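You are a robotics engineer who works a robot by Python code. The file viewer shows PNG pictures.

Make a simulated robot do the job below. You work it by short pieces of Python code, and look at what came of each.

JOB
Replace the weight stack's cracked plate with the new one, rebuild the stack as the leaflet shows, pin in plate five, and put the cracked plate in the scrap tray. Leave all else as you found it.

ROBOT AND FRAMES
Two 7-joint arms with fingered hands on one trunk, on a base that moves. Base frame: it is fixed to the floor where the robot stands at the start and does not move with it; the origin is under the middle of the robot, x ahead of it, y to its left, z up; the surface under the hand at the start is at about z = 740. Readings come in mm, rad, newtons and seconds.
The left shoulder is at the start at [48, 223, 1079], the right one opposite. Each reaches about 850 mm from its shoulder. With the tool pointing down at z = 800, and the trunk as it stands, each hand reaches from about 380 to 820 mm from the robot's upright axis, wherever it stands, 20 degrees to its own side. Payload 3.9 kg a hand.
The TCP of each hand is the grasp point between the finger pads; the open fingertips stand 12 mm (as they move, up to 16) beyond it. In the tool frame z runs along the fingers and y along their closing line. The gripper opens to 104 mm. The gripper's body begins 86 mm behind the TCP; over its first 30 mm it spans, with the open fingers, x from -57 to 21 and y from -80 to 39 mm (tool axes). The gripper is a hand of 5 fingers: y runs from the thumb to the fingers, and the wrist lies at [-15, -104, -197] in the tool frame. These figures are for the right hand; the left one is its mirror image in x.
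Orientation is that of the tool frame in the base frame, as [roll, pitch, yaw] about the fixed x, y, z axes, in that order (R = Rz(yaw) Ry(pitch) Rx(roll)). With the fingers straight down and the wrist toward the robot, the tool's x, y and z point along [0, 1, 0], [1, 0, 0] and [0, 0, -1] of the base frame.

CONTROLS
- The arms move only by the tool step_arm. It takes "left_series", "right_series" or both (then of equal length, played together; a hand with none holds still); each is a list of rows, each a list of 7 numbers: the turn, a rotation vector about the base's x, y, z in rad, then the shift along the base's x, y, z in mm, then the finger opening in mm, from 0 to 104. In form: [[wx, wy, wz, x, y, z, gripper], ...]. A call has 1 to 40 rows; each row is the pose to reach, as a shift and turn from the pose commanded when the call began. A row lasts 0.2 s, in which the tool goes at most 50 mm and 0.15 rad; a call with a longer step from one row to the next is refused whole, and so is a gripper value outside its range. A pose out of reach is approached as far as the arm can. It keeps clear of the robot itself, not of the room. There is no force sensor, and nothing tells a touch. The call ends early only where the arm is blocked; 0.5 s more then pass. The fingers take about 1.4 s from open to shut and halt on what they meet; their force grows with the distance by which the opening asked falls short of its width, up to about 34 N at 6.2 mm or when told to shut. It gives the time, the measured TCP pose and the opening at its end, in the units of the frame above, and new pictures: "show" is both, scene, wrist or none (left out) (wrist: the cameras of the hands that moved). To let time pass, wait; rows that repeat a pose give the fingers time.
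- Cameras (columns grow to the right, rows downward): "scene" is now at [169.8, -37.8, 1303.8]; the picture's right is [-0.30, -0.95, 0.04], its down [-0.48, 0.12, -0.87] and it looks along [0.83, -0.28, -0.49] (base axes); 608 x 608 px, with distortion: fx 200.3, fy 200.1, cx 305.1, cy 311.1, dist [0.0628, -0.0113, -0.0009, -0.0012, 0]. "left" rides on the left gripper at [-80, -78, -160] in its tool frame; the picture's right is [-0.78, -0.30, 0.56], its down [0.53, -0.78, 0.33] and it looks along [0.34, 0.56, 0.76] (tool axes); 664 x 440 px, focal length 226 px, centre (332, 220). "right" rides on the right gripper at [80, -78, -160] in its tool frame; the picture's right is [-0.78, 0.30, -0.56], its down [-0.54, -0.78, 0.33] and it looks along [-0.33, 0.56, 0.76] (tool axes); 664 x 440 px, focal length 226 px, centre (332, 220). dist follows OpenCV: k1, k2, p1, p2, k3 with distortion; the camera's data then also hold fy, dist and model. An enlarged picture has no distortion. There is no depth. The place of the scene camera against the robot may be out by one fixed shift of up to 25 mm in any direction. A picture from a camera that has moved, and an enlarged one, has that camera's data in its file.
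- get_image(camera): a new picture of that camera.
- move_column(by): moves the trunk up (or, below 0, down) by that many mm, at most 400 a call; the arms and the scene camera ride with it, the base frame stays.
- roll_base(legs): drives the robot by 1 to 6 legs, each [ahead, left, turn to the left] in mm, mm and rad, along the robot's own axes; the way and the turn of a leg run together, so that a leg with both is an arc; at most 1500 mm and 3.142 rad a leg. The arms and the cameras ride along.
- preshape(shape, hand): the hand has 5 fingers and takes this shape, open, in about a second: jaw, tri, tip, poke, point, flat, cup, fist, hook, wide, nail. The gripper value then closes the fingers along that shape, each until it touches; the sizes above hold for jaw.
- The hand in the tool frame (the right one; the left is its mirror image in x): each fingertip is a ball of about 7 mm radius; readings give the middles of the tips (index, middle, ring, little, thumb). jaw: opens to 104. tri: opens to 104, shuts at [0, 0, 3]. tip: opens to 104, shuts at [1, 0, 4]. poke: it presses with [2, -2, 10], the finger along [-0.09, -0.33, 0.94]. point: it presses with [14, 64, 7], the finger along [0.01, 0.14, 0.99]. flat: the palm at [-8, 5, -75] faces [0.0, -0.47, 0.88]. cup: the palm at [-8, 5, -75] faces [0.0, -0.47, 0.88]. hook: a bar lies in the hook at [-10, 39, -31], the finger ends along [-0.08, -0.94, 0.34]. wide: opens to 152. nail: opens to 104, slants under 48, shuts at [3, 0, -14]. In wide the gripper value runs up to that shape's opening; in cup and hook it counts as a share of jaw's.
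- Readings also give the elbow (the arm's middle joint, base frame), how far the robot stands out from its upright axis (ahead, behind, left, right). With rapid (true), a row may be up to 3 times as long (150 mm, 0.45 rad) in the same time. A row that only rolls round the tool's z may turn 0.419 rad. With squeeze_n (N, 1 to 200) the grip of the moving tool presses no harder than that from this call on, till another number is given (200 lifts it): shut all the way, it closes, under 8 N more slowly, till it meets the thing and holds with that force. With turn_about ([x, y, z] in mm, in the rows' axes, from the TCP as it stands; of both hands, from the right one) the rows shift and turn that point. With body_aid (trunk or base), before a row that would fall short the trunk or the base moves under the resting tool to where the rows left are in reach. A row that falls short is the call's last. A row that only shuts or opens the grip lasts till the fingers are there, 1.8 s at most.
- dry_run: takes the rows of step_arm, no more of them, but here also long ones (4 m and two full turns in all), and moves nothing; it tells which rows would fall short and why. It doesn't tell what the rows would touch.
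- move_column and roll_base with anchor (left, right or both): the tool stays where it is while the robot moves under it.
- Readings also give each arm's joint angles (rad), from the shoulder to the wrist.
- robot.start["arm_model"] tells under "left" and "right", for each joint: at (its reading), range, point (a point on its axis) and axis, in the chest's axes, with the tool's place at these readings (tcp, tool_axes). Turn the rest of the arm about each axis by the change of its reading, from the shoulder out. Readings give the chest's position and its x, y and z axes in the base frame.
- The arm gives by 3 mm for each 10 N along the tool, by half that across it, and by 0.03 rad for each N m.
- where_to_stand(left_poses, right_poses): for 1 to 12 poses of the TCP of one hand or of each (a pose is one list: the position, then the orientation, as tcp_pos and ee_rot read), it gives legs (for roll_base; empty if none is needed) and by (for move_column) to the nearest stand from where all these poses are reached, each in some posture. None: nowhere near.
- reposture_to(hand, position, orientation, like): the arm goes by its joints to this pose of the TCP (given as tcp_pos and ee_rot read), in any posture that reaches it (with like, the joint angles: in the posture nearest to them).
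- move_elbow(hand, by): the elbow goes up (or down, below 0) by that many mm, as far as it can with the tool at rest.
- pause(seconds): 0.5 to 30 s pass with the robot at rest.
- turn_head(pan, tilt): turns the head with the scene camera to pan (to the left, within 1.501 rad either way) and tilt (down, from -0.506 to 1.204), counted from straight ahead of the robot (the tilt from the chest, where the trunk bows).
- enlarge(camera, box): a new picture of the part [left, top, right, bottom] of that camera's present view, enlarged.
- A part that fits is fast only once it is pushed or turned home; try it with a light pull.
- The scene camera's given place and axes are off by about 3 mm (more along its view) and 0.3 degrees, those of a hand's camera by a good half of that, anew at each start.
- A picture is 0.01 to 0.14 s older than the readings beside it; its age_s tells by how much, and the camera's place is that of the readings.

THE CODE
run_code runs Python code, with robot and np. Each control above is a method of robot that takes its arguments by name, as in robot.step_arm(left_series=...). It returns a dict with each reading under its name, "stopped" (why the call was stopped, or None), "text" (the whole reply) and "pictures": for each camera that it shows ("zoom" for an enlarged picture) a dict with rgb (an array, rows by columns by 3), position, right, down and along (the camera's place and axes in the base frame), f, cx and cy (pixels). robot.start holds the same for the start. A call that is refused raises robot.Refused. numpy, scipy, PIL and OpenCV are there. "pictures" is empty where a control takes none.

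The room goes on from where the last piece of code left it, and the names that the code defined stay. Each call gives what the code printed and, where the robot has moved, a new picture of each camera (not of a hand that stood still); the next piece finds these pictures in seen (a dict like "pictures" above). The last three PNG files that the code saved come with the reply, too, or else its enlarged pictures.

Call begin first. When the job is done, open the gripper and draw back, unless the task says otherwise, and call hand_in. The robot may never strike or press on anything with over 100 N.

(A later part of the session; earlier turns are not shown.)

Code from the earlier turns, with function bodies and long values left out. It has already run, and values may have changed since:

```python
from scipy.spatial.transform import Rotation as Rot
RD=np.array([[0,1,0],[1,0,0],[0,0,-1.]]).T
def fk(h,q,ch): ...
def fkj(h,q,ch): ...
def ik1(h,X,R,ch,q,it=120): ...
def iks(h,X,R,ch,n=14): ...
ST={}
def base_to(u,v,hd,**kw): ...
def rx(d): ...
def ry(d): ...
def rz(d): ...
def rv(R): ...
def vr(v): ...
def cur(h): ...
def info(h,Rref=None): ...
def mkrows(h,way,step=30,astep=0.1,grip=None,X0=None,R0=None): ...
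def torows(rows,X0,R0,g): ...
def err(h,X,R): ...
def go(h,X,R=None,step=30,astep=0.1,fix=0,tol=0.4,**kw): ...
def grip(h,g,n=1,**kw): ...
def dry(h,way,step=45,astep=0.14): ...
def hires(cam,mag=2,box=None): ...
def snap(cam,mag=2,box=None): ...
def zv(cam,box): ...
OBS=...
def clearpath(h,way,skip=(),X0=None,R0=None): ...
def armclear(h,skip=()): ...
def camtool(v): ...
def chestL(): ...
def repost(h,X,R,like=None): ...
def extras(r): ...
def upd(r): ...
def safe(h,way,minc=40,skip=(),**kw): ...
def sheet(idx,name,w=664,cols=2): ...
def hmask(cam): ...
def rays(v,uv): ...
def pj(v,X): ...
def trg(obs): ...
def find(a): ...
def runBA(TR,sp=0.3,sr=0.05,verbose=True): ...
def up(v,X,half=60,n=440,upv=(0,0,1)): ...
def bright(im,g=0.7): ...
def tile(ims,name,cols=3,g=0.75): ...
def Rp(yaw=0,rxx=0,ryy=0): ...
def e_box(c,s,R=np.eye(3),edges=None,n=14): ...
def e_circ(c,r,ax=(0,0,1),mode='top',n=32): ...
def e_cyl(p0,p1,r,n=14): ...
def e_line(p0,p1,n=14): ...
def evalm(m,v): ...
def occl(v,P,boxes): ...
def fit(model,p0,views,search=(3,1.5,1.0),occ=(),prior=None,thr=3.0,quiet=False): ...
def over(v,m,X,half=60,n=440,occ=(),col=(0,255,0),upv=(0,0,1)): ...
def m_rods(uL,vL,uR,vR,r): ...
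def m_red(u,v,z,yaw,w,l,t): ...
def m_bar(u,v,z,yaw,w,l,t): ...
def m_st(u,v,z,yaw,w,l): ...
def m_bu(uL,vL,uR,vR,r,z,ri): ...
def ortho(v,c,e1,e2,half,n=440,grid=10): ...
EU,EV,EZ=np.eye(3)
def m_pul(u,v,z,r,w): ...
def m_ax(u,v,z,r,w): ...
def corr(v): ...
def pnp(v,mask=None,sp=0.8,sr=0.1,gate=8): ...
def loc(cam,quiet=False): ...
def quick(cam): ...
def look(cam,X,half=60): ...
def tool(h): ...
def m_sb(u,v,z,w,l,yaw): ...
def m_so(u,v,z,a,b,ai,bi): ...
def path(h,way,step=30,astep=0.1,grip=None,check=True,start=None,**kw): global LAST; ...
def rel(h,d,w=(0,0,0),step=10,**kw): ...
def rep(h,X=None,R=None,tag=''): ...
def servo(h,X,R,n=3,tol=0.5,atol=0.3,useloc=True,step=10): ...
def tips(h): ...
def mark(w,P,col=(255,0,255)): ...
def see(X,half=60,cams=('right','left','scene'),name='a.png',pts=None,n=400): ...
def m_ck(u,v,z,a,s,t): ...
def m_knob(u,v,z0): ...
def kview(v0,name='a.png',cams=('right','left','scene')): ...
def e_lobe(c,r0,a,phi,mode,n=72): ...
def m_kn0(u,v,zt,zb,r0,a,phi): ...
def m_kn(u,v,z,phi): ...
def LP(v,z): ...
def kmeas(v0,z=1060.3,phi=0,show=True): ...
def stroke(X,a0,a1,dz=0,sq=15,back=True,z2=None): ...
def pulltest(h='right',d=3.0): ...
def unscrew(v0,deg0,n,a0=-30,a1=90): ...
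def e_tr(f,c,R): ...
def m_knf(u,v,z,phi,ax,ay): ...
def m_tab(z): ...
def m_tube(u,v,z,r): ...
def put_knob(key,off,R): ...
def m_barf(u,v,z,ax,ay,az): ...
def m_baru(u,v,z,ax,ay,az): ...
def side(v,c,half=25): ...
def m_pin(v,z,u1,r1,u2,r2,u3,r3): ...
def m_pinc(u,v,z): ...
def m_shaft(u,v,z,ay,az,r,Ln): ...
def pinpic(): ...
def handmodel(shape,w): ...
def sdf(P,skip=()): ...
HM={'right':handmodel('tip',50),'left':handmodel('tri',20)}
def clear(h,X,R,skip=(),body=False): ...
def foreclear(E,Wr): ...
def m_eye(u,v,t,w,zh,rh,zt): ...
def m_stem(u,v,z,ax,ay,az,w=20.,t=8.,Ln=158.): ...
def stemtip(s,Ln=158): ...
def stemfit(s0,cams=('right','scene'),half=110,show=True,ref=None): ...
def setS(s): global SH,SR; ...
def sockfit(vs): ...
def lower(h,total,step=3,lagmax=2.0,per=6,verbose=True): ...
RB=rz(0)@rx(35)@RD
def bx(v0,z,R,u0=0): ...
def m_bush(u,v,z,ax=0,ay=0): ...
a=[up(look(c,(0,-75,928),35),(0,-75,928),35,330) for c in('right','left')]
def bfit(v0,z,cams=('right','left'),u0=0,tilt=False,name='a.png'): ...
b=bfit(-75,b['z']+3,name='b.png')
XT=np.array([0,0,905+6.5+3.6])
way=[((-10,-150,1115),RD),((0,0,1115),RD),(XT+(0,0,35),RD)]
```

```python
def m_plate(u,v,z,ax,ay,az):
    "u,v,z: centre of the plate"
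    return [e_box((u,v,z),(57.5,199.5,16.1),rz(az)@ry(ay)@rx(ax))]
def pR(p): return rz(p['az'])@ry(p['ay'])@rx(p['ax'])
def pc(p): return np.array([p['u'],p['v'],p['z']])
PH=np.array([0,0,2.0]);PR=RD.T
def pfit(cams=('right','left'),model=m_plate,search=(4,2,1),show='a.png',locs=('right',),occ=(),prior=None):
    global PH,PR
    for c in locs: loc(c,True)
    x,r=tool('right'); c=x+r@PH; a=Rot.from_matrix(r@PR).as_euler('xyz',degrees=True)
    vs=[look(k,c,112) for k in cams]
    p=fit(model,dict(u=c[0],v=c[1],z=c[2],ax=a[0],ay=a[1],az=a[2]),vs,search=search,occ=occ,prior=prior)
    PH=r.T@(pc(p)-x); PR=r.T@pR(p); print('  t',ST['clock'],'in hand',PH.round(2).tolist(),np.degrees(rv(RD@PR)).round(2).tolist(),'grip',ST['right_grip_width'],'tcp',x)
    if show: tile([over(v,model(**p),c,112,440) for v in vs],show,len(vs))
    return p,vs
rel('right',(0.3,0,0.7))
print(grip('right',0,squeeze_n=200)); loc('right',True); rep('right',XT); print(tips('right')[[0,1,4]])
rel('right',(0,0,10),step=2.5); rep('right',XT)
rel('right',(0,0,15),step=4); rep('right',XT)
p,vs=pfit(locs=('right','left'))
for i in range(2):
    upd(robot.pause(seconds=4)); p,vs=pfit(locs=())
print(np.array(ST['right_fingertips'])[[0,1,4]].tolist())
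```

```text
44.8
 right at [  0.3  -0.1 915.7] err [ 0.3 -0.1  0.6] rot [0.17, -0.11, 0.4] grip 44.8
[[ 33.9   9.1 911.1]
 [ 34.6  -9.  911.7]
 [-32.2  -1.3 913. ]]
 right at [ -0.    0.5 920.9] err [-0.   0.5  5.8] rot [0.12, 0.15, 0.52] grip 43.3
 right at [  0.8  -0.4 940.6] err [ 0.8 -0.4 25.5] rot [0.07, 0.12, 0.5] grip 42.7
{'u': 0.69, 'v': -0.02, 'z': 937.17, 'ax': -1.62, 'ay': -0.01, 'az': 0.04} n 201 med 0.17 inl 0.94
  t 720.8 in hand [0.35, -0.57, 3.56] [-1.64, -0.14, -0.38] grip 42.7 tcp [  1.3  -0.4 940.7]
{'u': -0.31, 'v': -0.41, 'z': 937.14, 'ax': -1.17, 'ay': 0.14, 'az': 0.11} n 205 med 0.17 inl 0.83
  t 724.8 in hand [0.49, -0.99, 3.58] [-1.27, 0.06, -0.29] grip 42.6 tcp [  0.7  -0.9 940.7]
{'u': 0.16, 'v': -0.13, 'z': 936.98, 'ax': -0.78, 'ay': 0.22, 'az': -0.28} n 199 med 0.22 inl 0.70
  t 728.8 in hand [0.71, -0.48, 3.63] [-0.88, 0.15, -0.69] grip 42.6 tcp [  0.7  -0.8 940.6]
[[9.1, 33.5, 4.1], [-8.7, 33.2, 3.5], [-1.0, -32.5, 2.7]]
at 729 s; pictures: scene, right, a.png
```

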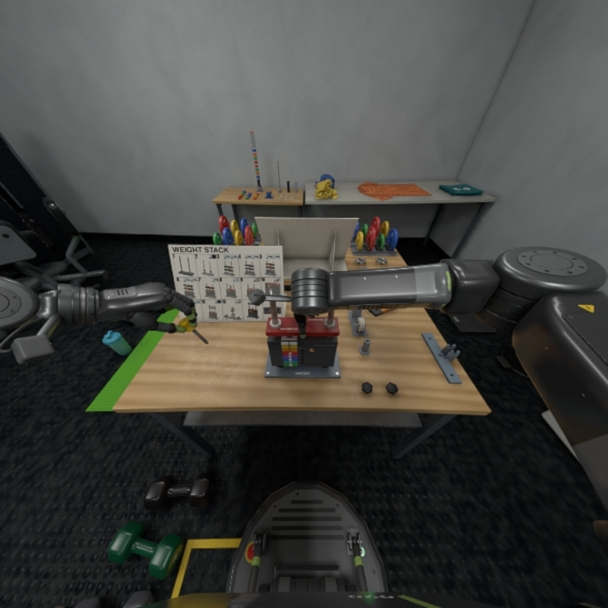

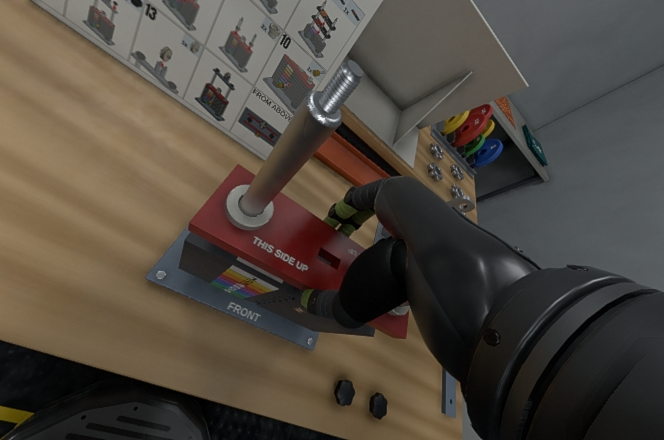

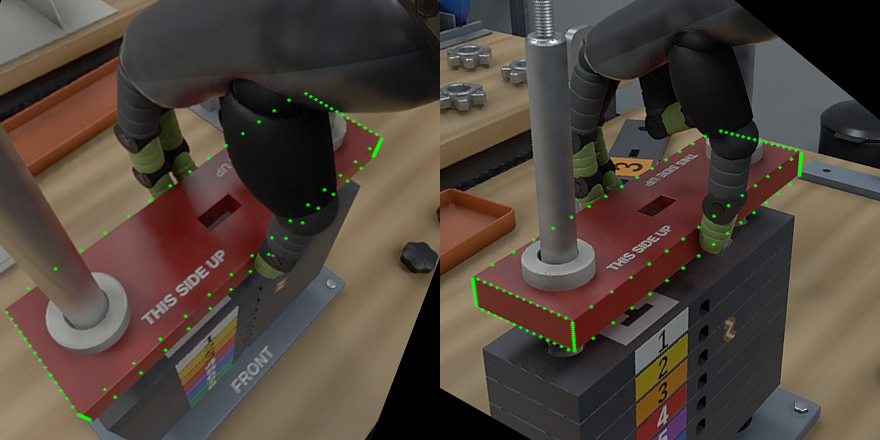

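```python
for z in (990,1040,1075,1105):
    path('right',[((0.2,0,z),rz(0.3)@RD)],step=10); rep('right',(0,0,z))
p,vs=pfit(cams=('right','left','scene'),locs=('right','left'))
```

```text
right at [  1.1   1.  989. ] err [ 1.1  1.  -1. ] rot [-0.08, 0.19, 0.24] grip 42.3
 right at [  -0.7    0.9 1039.2] err [-0.7  0.9 -0.8] rot [0.22, -0.16, 0.26] grip 42.3
 right at [   0.7   -1.2 1075.5] err [ 0.7 -1.2  0.5] rot [-0.23, 0.07, 0.23] grip 42.2
 right at [  -0.7    0.6 1105.8] err [-0.7  0.6  0.8] rot [0.01, 0.19, 0.16] grip 42.3
{'u': -0.59, 'v': 1.05, 'z': 1101.7, 'ax': 0.37, 'ay': 0.58, 'az': -1.08} n 292 med 0.17 inl 0.82
  t 734.2 in hand [0.52, -0.33, 3.94] [0.38, 0.39, -1.28] grip 42.3 tcp [  -0.2    0.5 1105.6]
at 734 s; pictures: scene, right, a.png
```

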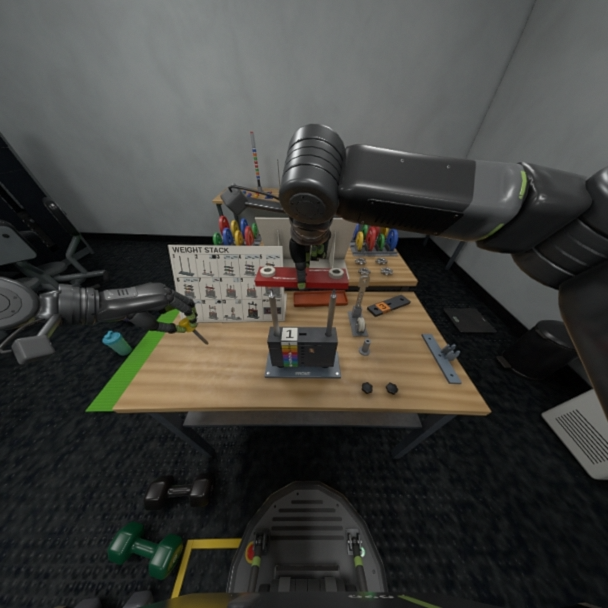

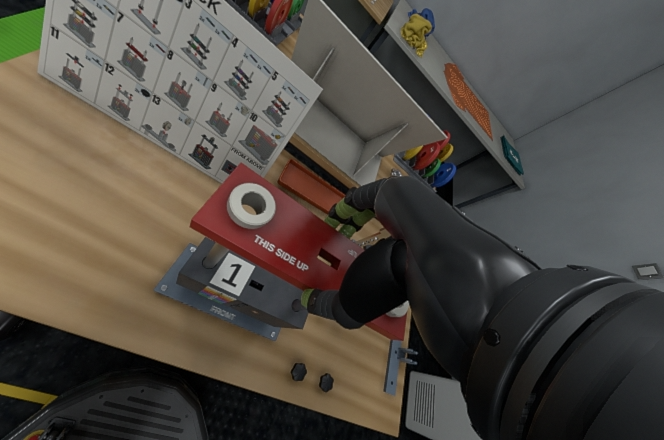

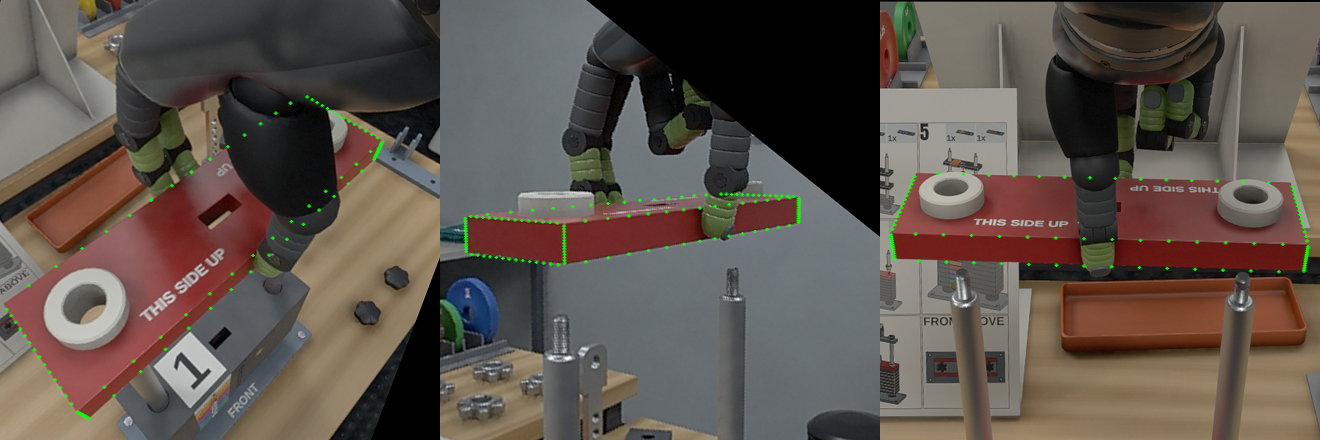

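```python
OBS['stack']=((-29,29),(-100,100),(740,905))
Rq=rz(1.2)@RD
path('right',[((0,-345,1105),Rq),((0,-345,790),Rq),((0,-345,762),Rq)],step=25); info('right')
p,vs=pfit(cams=('right','scene'),locs=())
```

```text
right pos [   1.1 -344.6  763.3] rot [ 0.3 -0.3  1.2] grip 41.6 elbow [-314. -530. 1100.] q [1.25, 1.12, -1.74, 1.77, 0.62, -0.7, 1.15] t 741.2
{'u': 0.6, 'v': -345.24, 'z': 757.93, 'ax': -0.39, 'ay': 0.21, 'az': 0.63} n 182 med 0.17 inl 0.77
  t 741.2 in hand [0.09, -0.0, 5.03] [-0.62, 0.5, -0.59] grip 41.6 tcp [   0.6 -345.4  763. ]
at 741 s; pictures: scene, right, a.png
```

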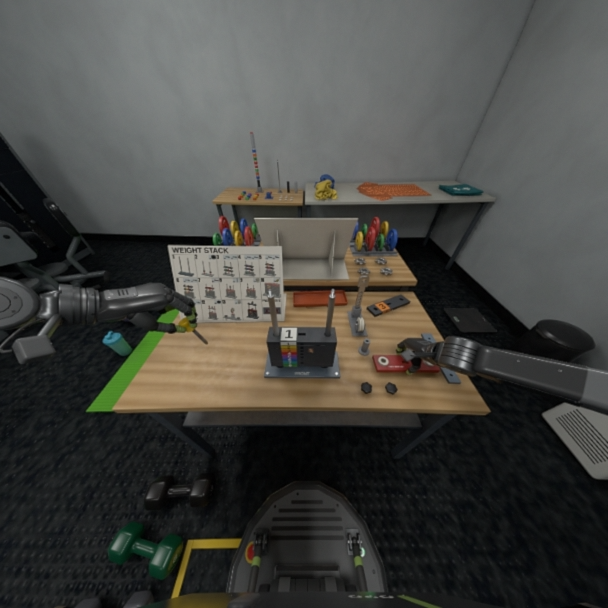

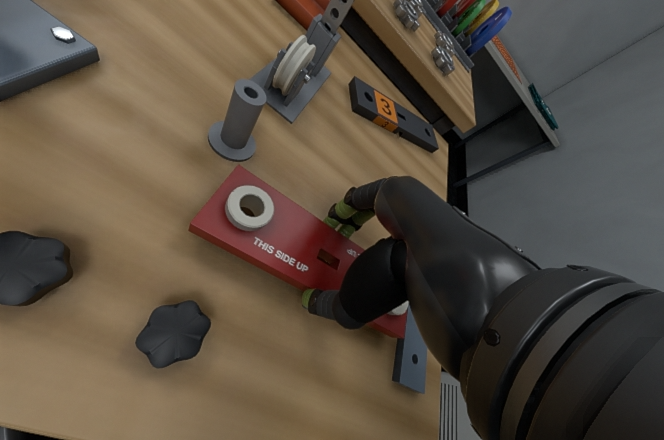

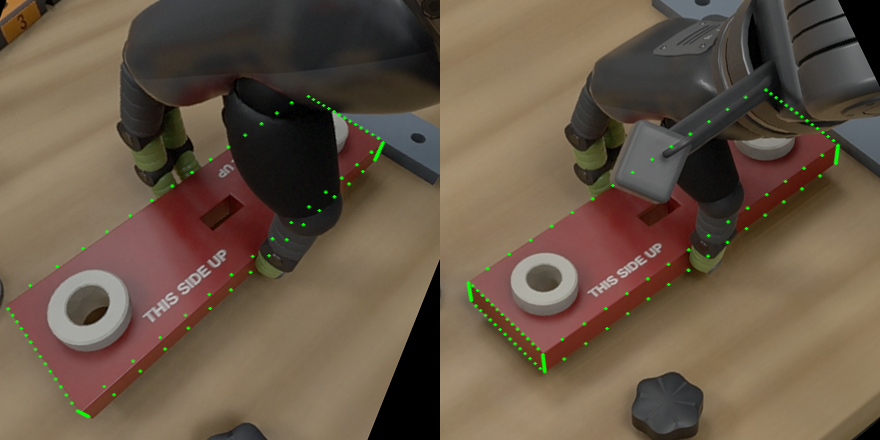

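```python
ok,lag=lower('right',14,step=2,per=4,lagmax=1.5)
grip('right',80); rep('right'); rel('right',(0,0,60),step=12)
def tablefit(u,v,z,az=0,cams=('right','scene'),occ=(),name='a.png',zprior=20):
    vs=[look(k,(u,v,z),112) for k in cams]
    p=fit(m_plate,dict(u=u,v=v,z=z,ax=0,ay=0,az=az),vs,search=(4,2,1),prior=dict(ax=.01,ay=.01,z=zprior),occ=occ)
    tile([over(w,m_plate(**p),(u,v,z),112,400) for w in vs],name,len(vs)); return p,vs
pT,vs=tablefit(0.5,-345,748.5,0.5)
```

```text
down 4.0 lag 0.5 [  -0.9 -345.   759.4]
  down 8.0 lag 0.7 [  -0.1 -344.6  755.7]
  down 12.0 lag 2.2 [   0.  -344.9  753.1]
 right at [  -0.2 -344.6  751.5]  rot [0.25, -0.45, 1.25] grip 78.1
{'u': -0.96, 'v': -343.1, 'z': 749.62, 'ax': 0.3, 'ay': -0.0, 'az': 0.6} n 200 med 0.14 inl 0.94
at 748 s; pictures: scene, right, a.png
```

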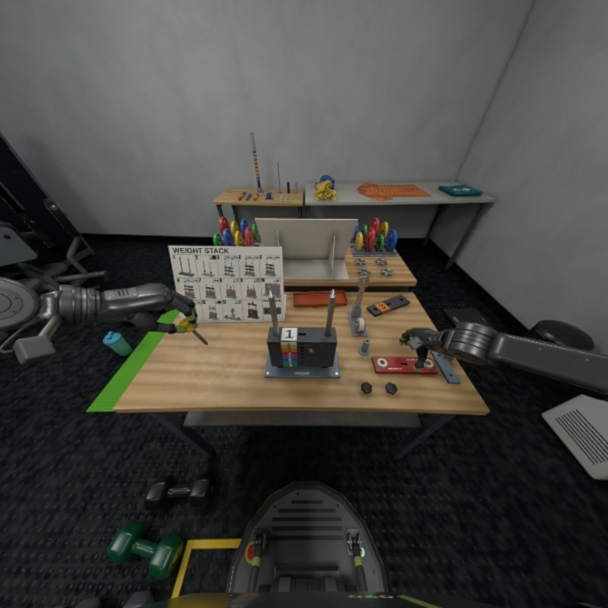

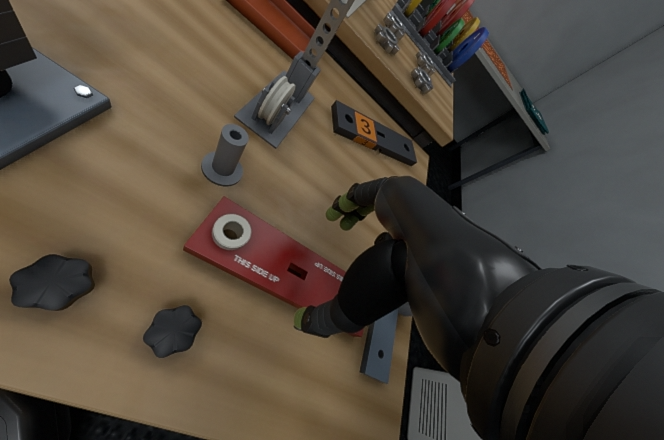

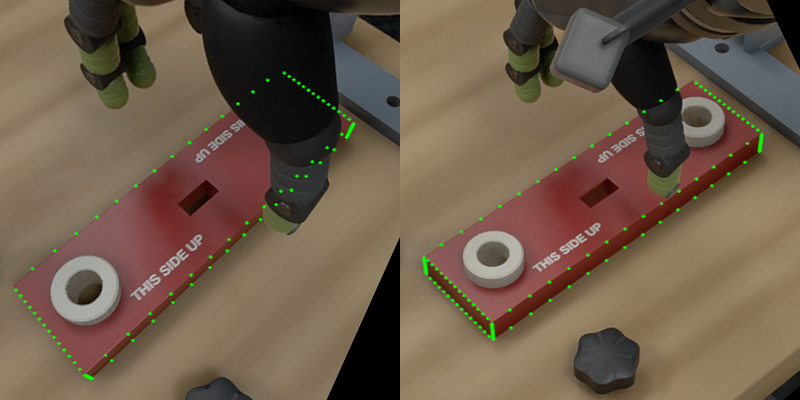

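```python
OBS['pile']=((-30,29),(-444,-244),(740,757))
upd(robot.preshape(shape='nail',hand='right')); grip('right',41); print(np.array(ST['right_fingertips']).tolist())
path('right',[((-1.5,-270,790),RD)],step=15)
b=bfit(-269,765.5,cams=('right','scene'),u0=-1.5)
print(tips('right')[[0,4]])
```

```text
[[0.6, 28.1, -14.4], [-9.0, -4.0, -46.7], [-24.9, -7.9, -56.4], [-35.2, -7.7, -60.5], [0.8, -27.7, -15.0]]
{'u': -3.81, 'v': -266.89, 'z': 769.19} n 121 med 0.18 inl 0.88
[[  25.2 -268.6  803.2]
 [ -30.6 -268.5  803.8]]
at 752 s; pictures: scene, right, a.png
```

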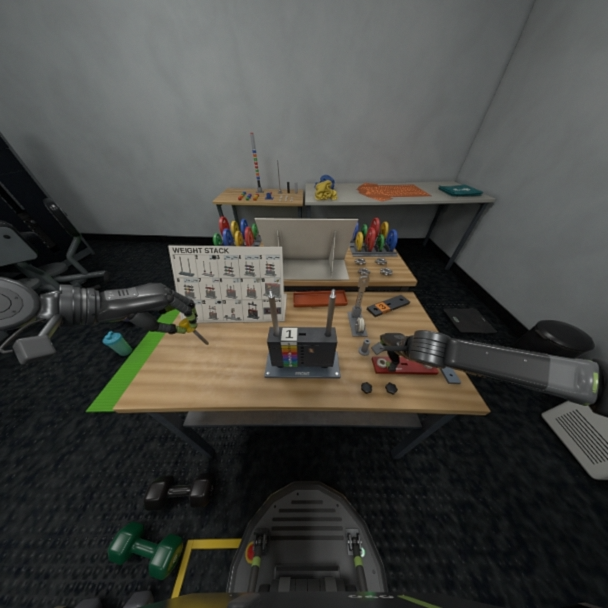

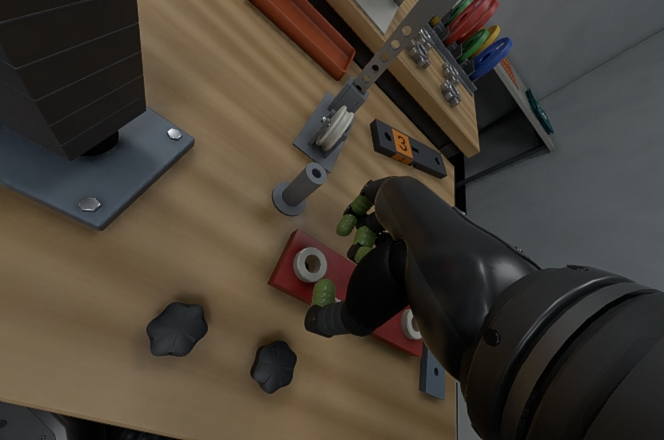

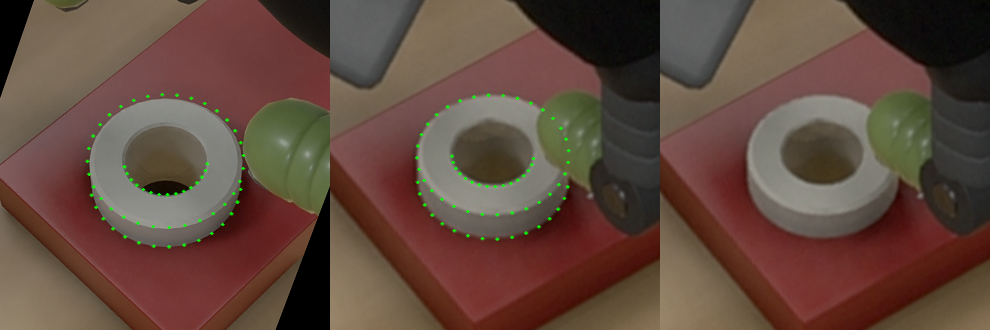

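```python
def bpos(u0,v0,z):
    v=look('right',(u0,v0,z-4),35)
    b=fit(lambda u,v:m_bush(u,v,z),dict(u=u0,v=v0),[v],search=(3,1.5,0.8)); return np.array([b['u'],b['v']]),v
def nailpick(u0,v0,ztop=765.2):
    c,v=bpos(u0,v0,ztop)
    path('right',[((c[0],c[1]-1.3,ztop-8.5-5.5+7),RD)],step=8)
    c,v=bpos(*c,ztop); t=tips('right')[[0,4]].mean(0); print(c,t)
    rel('right',(c[0]-t[0],c[1]-t[1]-0.4,0))
    ok,lag=lower('right',14,step=1.5,per=2.5,lagmax=1.2)
    print(tips('right')[[0,4]]); a=[up(look(k,(*c,ztop-3),35),(*c,ztop-3),35,330) for k in('right','scene')]
    print(grip('right',0,squeeze_n=5)); print(tips('right')[[0,4]])
    rel('right',(0,0,32),step=8); x,r=rep('right'); print(np.array(ST['right_fingertips'])[[0,4]].tolist())
    a+=[up(look(k,x+(0,0,0),35),x+(0,0,0),35,330) for k in('right','scene')]
    tile(a,'a.png',4)
nailpick(-1.5,-269)
```

```text
{'u': -2.46, 'v': -268.26} n 62 med 0.10 inl 1.00
{'u': -0.44, 'v': -268.93} n 62 med 0.09 inl 0.97
[  -0.4 -268.9] [  -1.5 -271.3  775.5]
  down 2.5 lag 0.9 [  -0.6 -268.9  758.3]
  down 5.0 lag -0.1 [  -0.6 -268.4  754.8]
  down 7.5 lag -1.0 [  -0.  -269.2  751.4]
  down 10.0 lag 0.3 [  -1.  -269.6  750.2]
  down 12.5 lag 2.5 [  -1.4 -268.7  749.9]
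[[  26.8 -268.1  764.1]
 [ -29.  -268.1  765.1]]
29.4
[[  20.7 -267.7  763.5]
 [ -22.6 -267.4  763.3]]
 right at [   0.3 -269.3  780.6]  rot [0.18, 0.43, 0.21] grip 13.9
[[2.7, 12.5, -13.1], [3.2, -14.9, -14.6]]
at 760 s; pictures: scene, right, a.png
```

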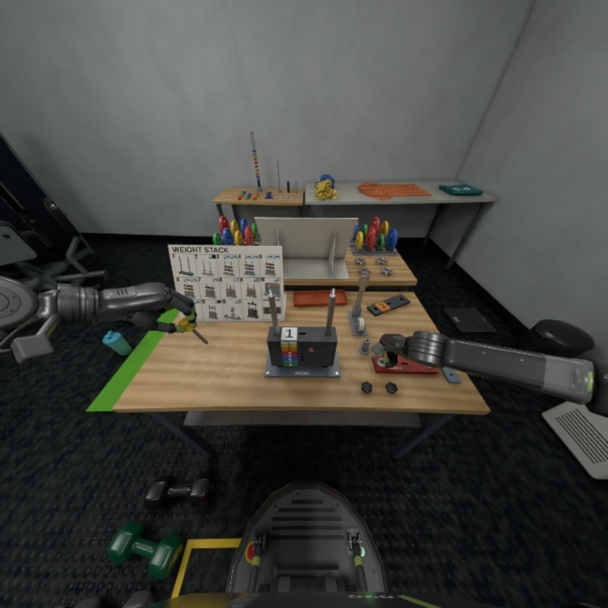

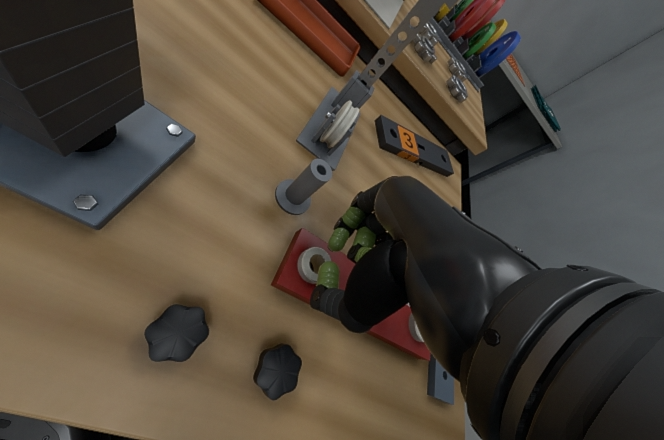

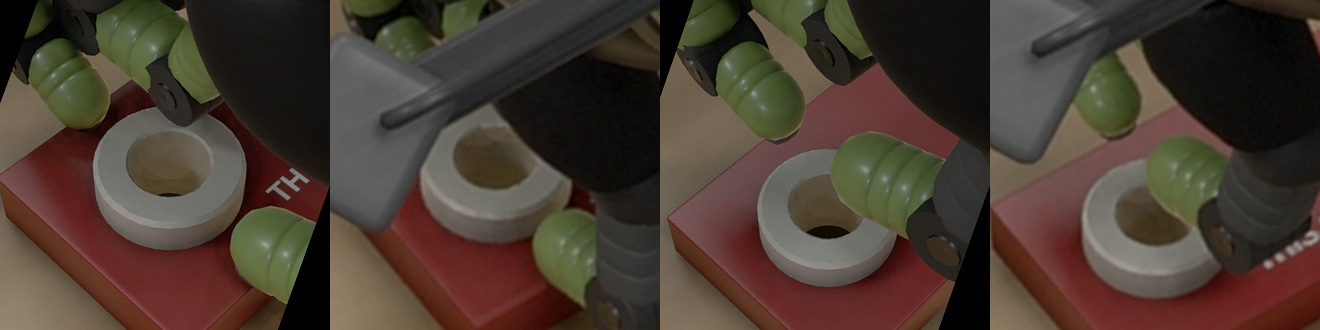

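```python
grip('right',41)
c,v=bpos(-0.5,-269,765.2)
path('right',[((c[0],c[1]-1.8,756),RD)],step=8)
c,v=bpos(*c,765.2); t=tips('right')[[0,4]].mean(0); print(c,t)
rel('right',(c[0]-t[0],c[1]-t[1]-0.6,0))
ok,lag=lower('right',12,step=1.5,per=2,lagmax=0.9)
print(grip('right',0,squeeze_n=14)); print(tips('right')[[0,4]])
ims=[up(look('right',(*c,763),35),(*c,763),35,330)]
for i in range(3):
    rel('right',(0,0,2.5),step=2.5); x,r=rep('right'); print(np.array(ST['right_fingertips'])[[0,4]].tolist())
    v=look('right',(*c,763),35); ims.append(up(v,(*c,763),35,330))
    fit(lambda z:m_bush(c[0],c[1],z),dict(z=765.2+2*i),[v],search=(3,1.5,0.8))
tile(ims,'a.png',4)
```

```text
{'u': -0.67, 'v': -269.29} n 57 med 0.08 inl 1.00
{'u': -2.53, 'v': -268.01} n 62 med 0.13 inl 0.98
[  -2.5 -268. ] [  -1.5 -269.2  768.4]
  down 2.0 lag 0.7 [  -2.7 -270.9  753.9]
  down 4.0 lag -0.4 [  -2.6 -270.   750.8]
  down 6.0 lag 0.4 [  -1.3 -270.   749.6]
  down 8.0 lag 2.1 [  -1.3 -269.9  749.2]
33.3
[[  21.9 -267.6  762.9]
 [ -24.2 -267.4  763.9]]
 right at [  -4.  -270.1  749.3]  rot [0.09, -0.12, -0.04] grip 32.3
[[2.5, 24.0, -13.5], [2.2, -19.6, -14.8]]
{'z': 767.17} n 51 med 0.36 inl 0.65
 right at [  -3.  -269.3  749.9]  rot [0.07, -0.08, -0.0] grip 28.8
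[[1.6, 23.1, -14.0], [2.2, -19.6, -14.8]]
{'z': 765.68} n 51 med 0.32 inl 0.80
 right at [  -2.6 -270.6  750.6]  rot [0.1, -0.07, -0.02] grip 27.4
[[2.1, 22.2, -13.2], [2.4, -20.1, -14.3]]
{'z': 767.5} n 49 med 0.39 inl 0.65
at 769 s; pictures: scene, right, a.png
```

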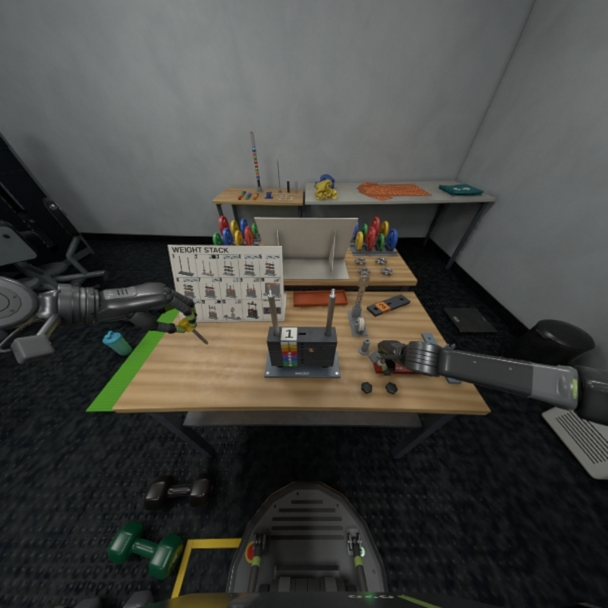

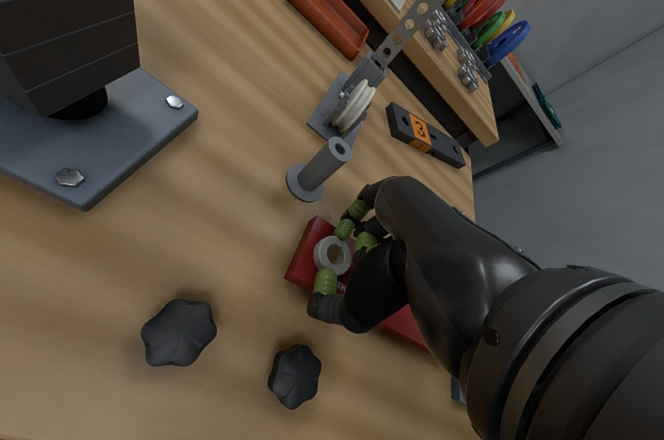

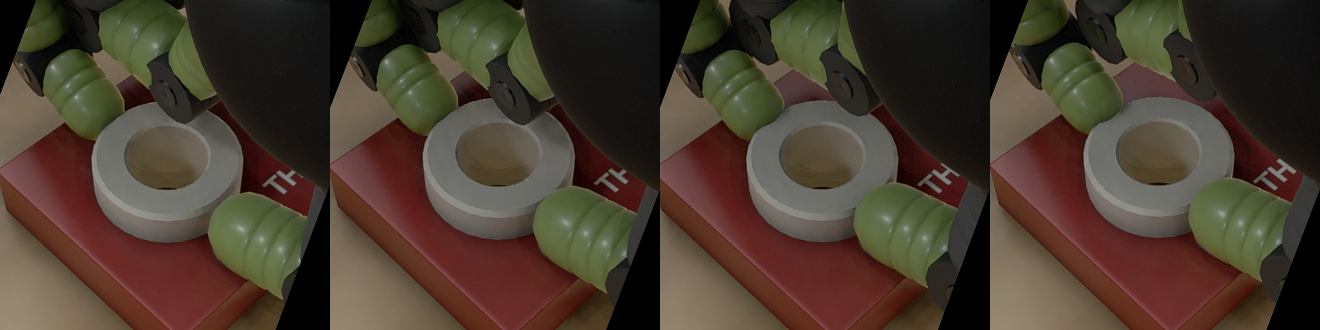

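```python
ims=[]
for i in range(2):
    rel('right',(0,0,2.5),step=2.5); x,r=rep('right'); print(np.array(ST['right_fingertips'])[[0,4]].tolist())
    ims+=[up(look(k,(*c,760),50),(*c,760),50,330) for k in('right','left')]
tile(ims,'a.png',4)
```

```text
right at [  -3.4 -270.4  755.7]  rot [0.1, -0.17, -0.03] grip 27.5
[[2.1, 22.2, -13.2], [3.8, -19.5, -14.4]]
 right at [  -2.7 -270.   759.2]  rot [0.12, -0.19, -0.01] grip 27.4
[[2.1, 22.2, -13.2], [3.8, -19.5, -14.4]]
at 771 s; pictures: scene, right, a.png
```

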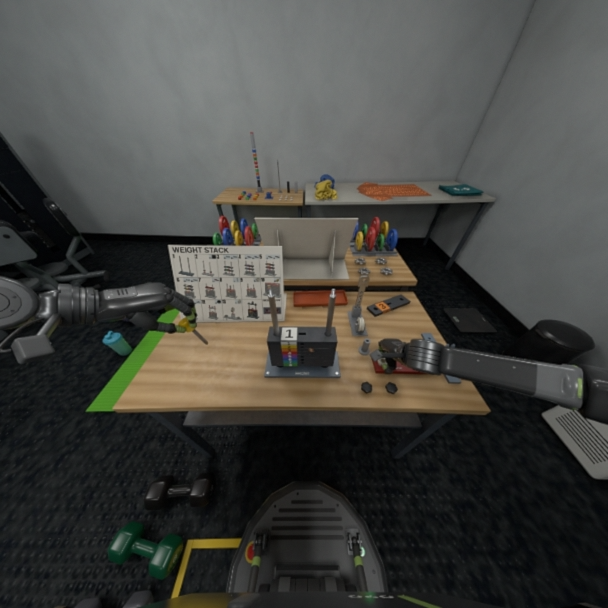

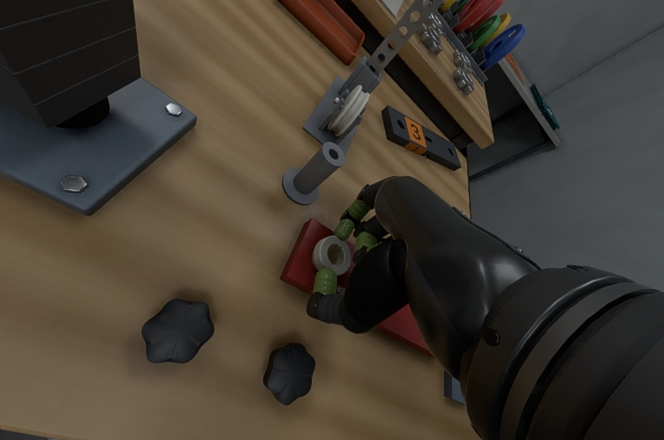

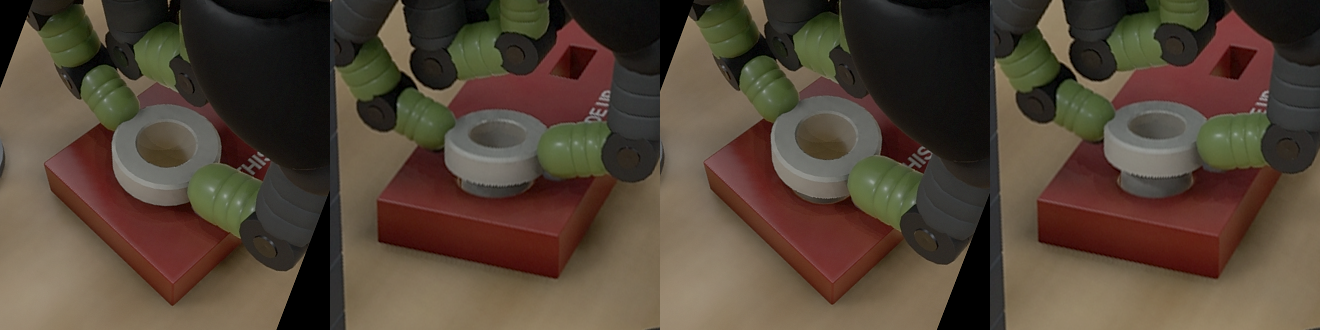

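```python
rel('right',(0,0,22),step=5); x,r=rep('right')
def m_bush2(u,v,z,ax,ay,rs,Ls):
    R=ry(ay)@rx(ax); c=(u,v,z)
    return [e_tr(f,c,R) for f in (e_circ((0,0,-0.3),15.8),e_circ((0,0,-8.45),15.94,mode='near'),e_circ((0,0,0),8.7,mode='hole'),e_cyl((0,0,-15),(0,0,-20),rs,6),e_circ((0,0,-Ls),rs-.5,mode='near'))]
c0=x+(1.3,2.3,16)
vs=[look(k,c0+(0,0,-8),35) for k in('right','left','scene')]
b=fit(m_bush2,dict(u=c0[0],v=c0[1],z=c0[2],ax=0,ay=0,rs=11,Ls=22),vs[:2],search=(3,1.5,0.8))
dl=vs[1]['C']-c0; e=np.cross([0,0,1],dl); e/=np.linalg.norm(e)
tile([over(v,m_bush2(**b),c0+(0,0,-8),35,330) for v in vs[:2]]+[ortho(vs[1],(b['u'],b['v'],b['z']-10),e,EZ,25,330,5),up(vs[1],(-1,-269,757),30,330)],'a.png',4)
```

```text
right at [  -2.5 -269.8  781.3]  rot [0.1, -0.23, -0.03] grip 27.4
{'u': -1.47, 'v': -269.35, 'z': 794.57, 'ax': 1.46, 'ay': -0.11, 'rs': 10.4, 'Ls': 23.87} n 183 med 0.17 inl 0.81
at 773 s; pictures: scene, right, a.png
```

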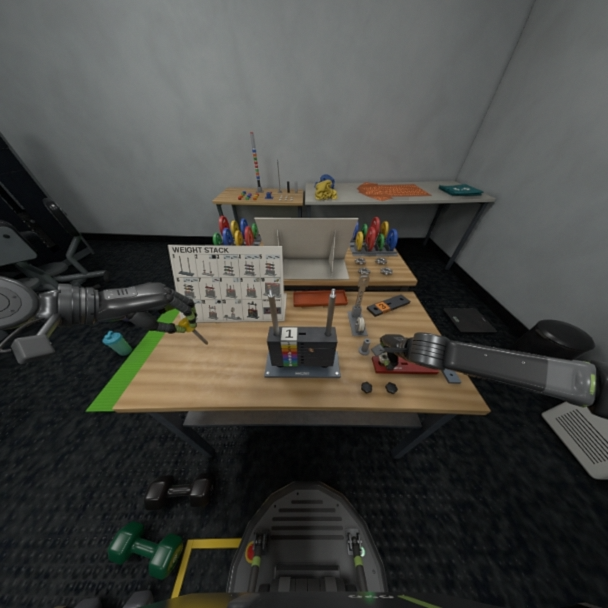

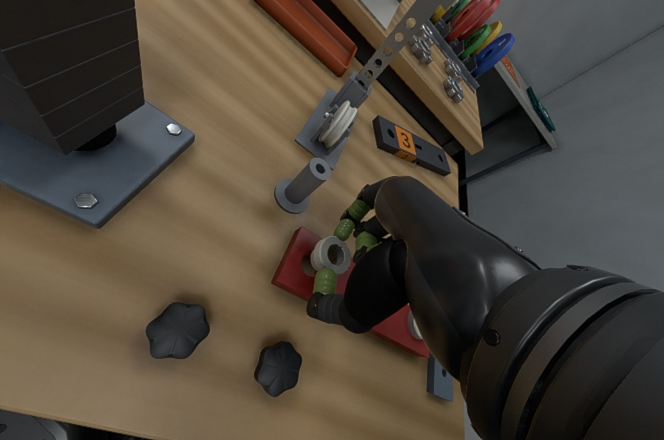

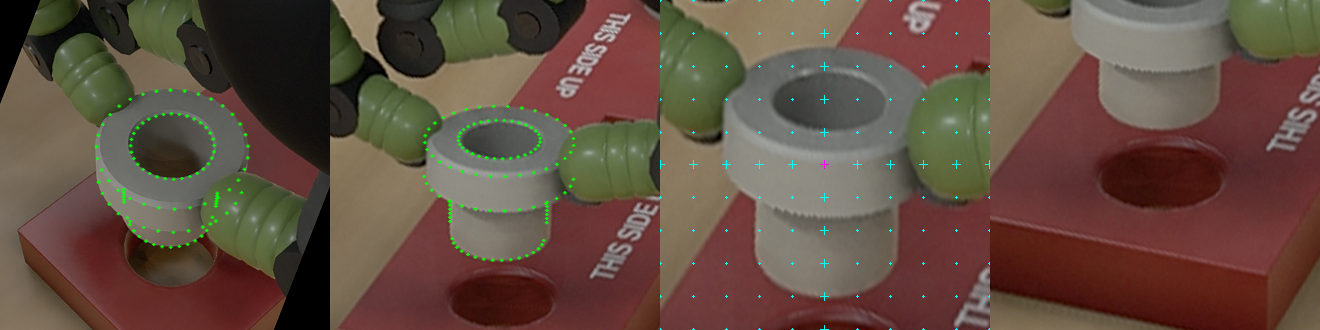

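```python
def put_bush(u,v,dz):
    path('right',[((u,v-0.5,795),RD),((u,v-0.5,740.5+dz+5),RD)],step=15)
    lower('right',7,step=1.5,per=2,lagmax=1.0)
    grip('right',44); rel('right',(0,0,35),step=8)
    c,vw=bpos(u+1,v,764.5); return c,up(vw,(*c,755),35,330)
bL,im1=put_bush(-16,-165,10.6)
path('right',[((0,-420,795),RD)],step=25); grip('right',41)
def nailgrab(u0,v0,ztop=765.2):
    c,v=bpos(u0,v0,ztop)
    path('right',[((c[0],c[1]-1.8,ztop-9),RD)],step=8)
    c,v=bpos(*c,ztop); t=tips('right')[[0,4]].mean(0); print(c,t)
    rel('right',(c[0]-t[0],c[1]-t[1]-0.8,0))
    ok,lag=lower('right',12,step=1.5,per=2,lagmax=0.9)
    print(grip('right',0,squeeze_n=14)); print(tips('right')[[0,4]])
    for i in range(5):
        rel('right',(0,0,2.5),step=2.5); x,r=rep('right')
    return c
c=nailgrab(0,-419)
tile([im1]+[up(look(k,(*c,765),45),(*c,765),45,330) for k in('right','left')],'a.png',3)
```

```text
down 2.0 lag 1.3 [ -16.4 -166.4  755.1]
{'u': -16.96, 'v': -161.43} n 61 med 0.09 inl 0.98
{'u': 0.23, 'v': -418.91} n 62 med 0.07 inl 1.00
{'u': -1.44, 'v': -417.57} n 61 med 0.13 inl 1.00
[  -1.4 -417.6] [  -0.4 -417.8  771.6]
  down 2.0 lag 0.5 [  -1.1 -419.5  754.5]
  down 4.0 lag 1.2 [  -2.  -420.5  753.2]
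29.9
[[  21.  -418.9  767.5]
 [ -22.  -418.8  769.3]]
 right at [  -1.  -420.6  754. ]  rot [-0.35, 0.49, -0.04] grip 28.3
 right at [  -1.  -420.6  754.5]  rot [-0.36, 0.51, -0.05] grip 27.7
 right at [  -1.4 -419.4  761.3]  rot [-0.29, 0.24, -0.0] grip 27.3
 right at [  -1.8 -420.1  762.7]  rot [-0.42, 0.37, -0.04] grip 27.3
 right at [  -1.5 -420.2  765.1]  rot [-0.41, 0.34, -0.05] grip 27.3
at 791 s; pictures: scene, right, a.png
```

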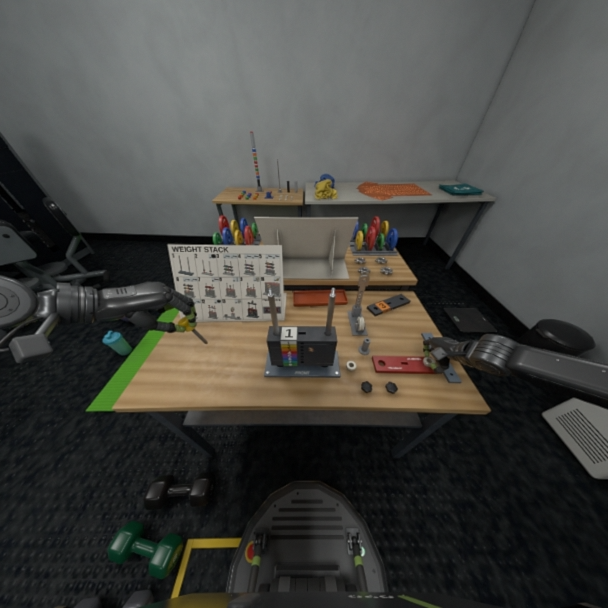

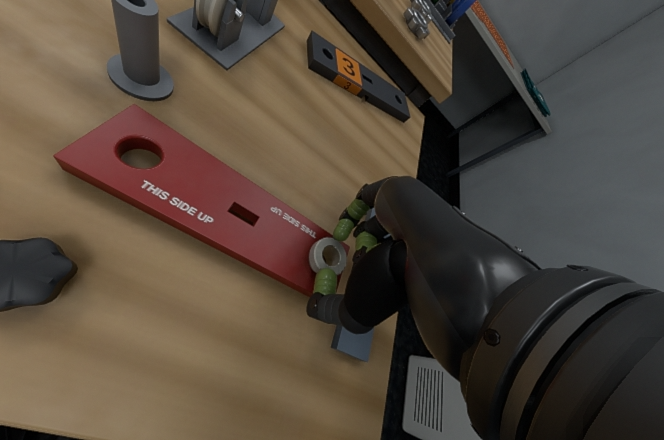

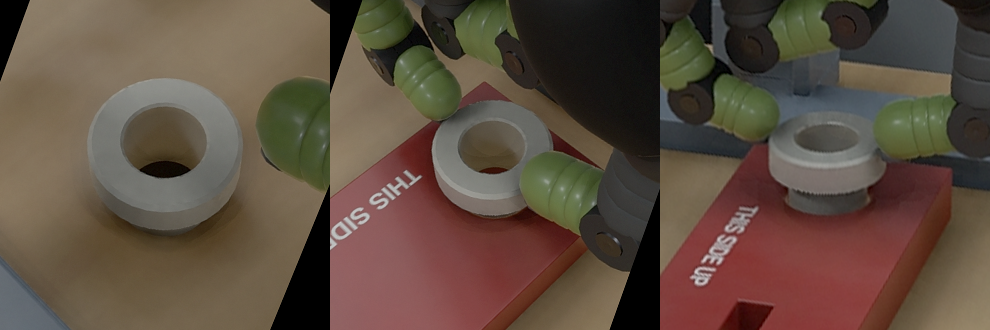

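```python
rel('right',(0,0,24),step=5); x,r=rep('right')
c0=x+(1.3,2.3,10)
vs=[look(k,c0+(0,0,-8),35) for k in('right','left')]
b=fit(m_bush2,dict(u=c0[0],v=c0[1],z=c0[2],ax=0,ay=0,rs=10.4,Ls=23.9),vs,search=(3,1.5,0.8),prior=dict(rs=.01,Ls=.01))
dz=x[2]-(b['z']-23.9); print(dz)
path('right',[((-16,-211,x[2]),RD),((-16,-211,740.5+dz+4),RD)],step=12); rep('right')
path('right',[((-16,-211,740.5+dz-0.5),RD)],step=1.5); rep('right')
grip('right',44); rel('right',(0,0,40),step=8)
bR,vw=bpos(-15,-209,764.5)
tile([over(v,m_bush2(**b),c0+(0,0,-8),35,330) for v in vs]+[up(vw,(*bR,755),35,330)],'a.png',3)
```

```text
right at [  -2.8 -419.2  789.4]  rot [-0.29, 0.33, -0.04] grip 27.3
{'u': -3.01, 'v': -415.6, 'z': 800.55, 'ax': -1.99, 'ay': -0.19, 'rs': 10.4, 'Ls': 23.9} n 162 med 0.25 inl 0.82
12.77718763739017
 right at [ -14.8 -211.6  757. ]  rot [-0.11, -0.05, -0.04] grip 26.8
 right at [ -14.3 -210.8  756.3]  rot [-0.11, -0.28, -0.04] grip 27.1
{'u': -15.23, 'v': -209.23} n 62 med 0.08 inl 1.00
at 802 s; pictures: scene, right, a.png
```

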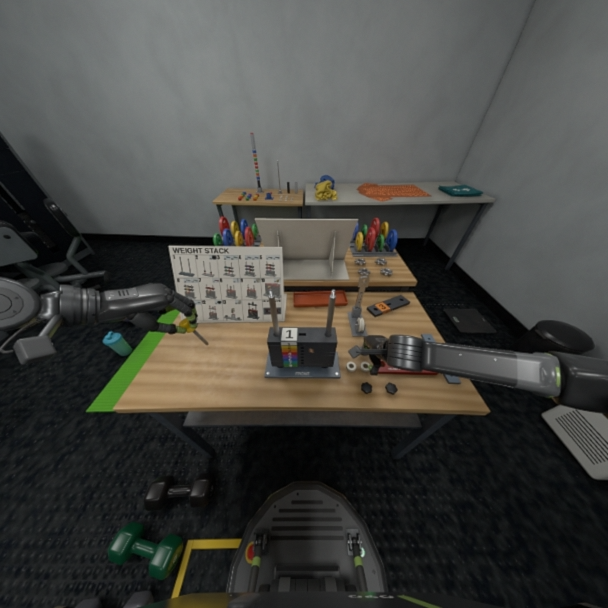

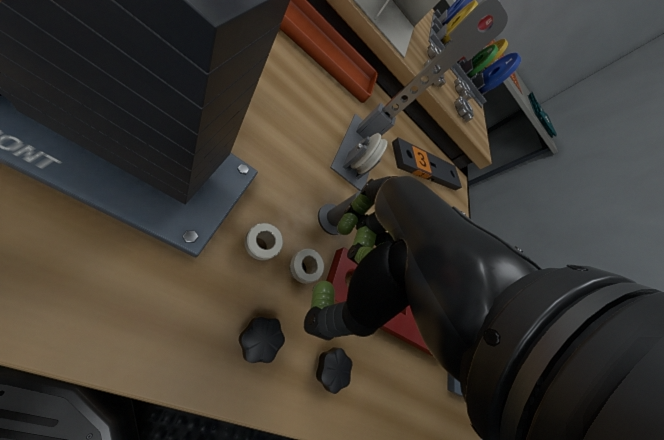

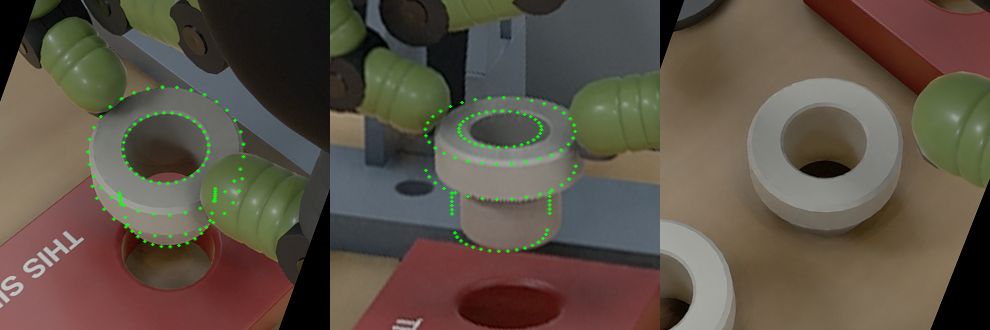

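```python
OBS['bL']=((-33,-1),(-178,-145),(740,765)); OBS['bR']=((-32,1),(-226,-193),(740,765))
path('right',[((-20,-215,900),RD)],step=25)
upd(robot.preshape(shape='tri',hand='right')); grip('right',80); HM['right']=handmodel('tri',80)
def ztop(n): return 905.1-16*(n-1)
def to_stack(z):
    x,r=tool('right'); way=[((x[0],min(x[1],-215),max(x[2],1000)),RD),((-10,-190,1115),RD),((0,0,1115),RD),((0,0,z),RD)]
    print(clearpath('right',way)); return path('right',way,step=30)
def take(n):
    global PH,PR
    X=np.array([0,0,ztop(n)-16+6.8+3.6])
    to_stack(X[2]+35); servo('right',X+(0,0,35),RD,n=1,tol=0.8)
    path('right',[(X,RD)],step=8); servo('right',X,RD,n=2,tol=0.6); print(armclear('right'),tips('right')[[0,1,4]].tolist())
    print(grip('right',0,squeeze_n=200)); print(np.array(ST['right_fingertips'])[[0,1,4]].tolist())
    rel('right',(0,0,10),step=2.5); rep('right',X)
    path('right',[(X+(0,0,30),RD)],step=5)
    PH=np.array([0,0,3.2]);PR=RD.T
    return pfit(locs=('right','left'))
p,vs=take(1)
```

```text
(11, 'rodR', (-38, 12, -92))
servo1 right at [ -0.1  -0.3 934.4] err [-0.1 -0.3 -0.1] rot [-0.22, 0.16, -0.15] grip 78.8
servo2 right at [  0.2  -0.  899.8] err [ 0.2 -0.   0.3] rot [0.1, -0.06, -0.08] grip 78.8
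(54, 'rodR') [[47.115829104697056, 8.913642059240116, 895.9007133985377], [47.59329365624518, -8.286799455857794, 895.7709471174336], [-47.697356075861386, 0.03593378825064647, 897.2921916672686]]
47.1
[[8.0, 34.3, 3.9], [-9.4, 34.1, 4.1], [0.0, -32.5, 2.9]]
 right at [  1.9  -0.4 909. ] err [ 1.9 -0.4  9.5] rot [-0.0, 0.36, -0.06] grip 43.7
{'u': -0.23, 'v': 0.1, 'z': 926.49, 'ax': -0.4, 'ay': 2.45, 'az': 0.03} n 206 med 0.15 inl 0.81
  t 818.7 in hand [0.55, 0.38, 3.06] [-0.39, 2.43, 0.15] grip 43.4 tcp [ -0.6  -0.5 929.6]
at 819 s; pictures: scene, right, a.png
```

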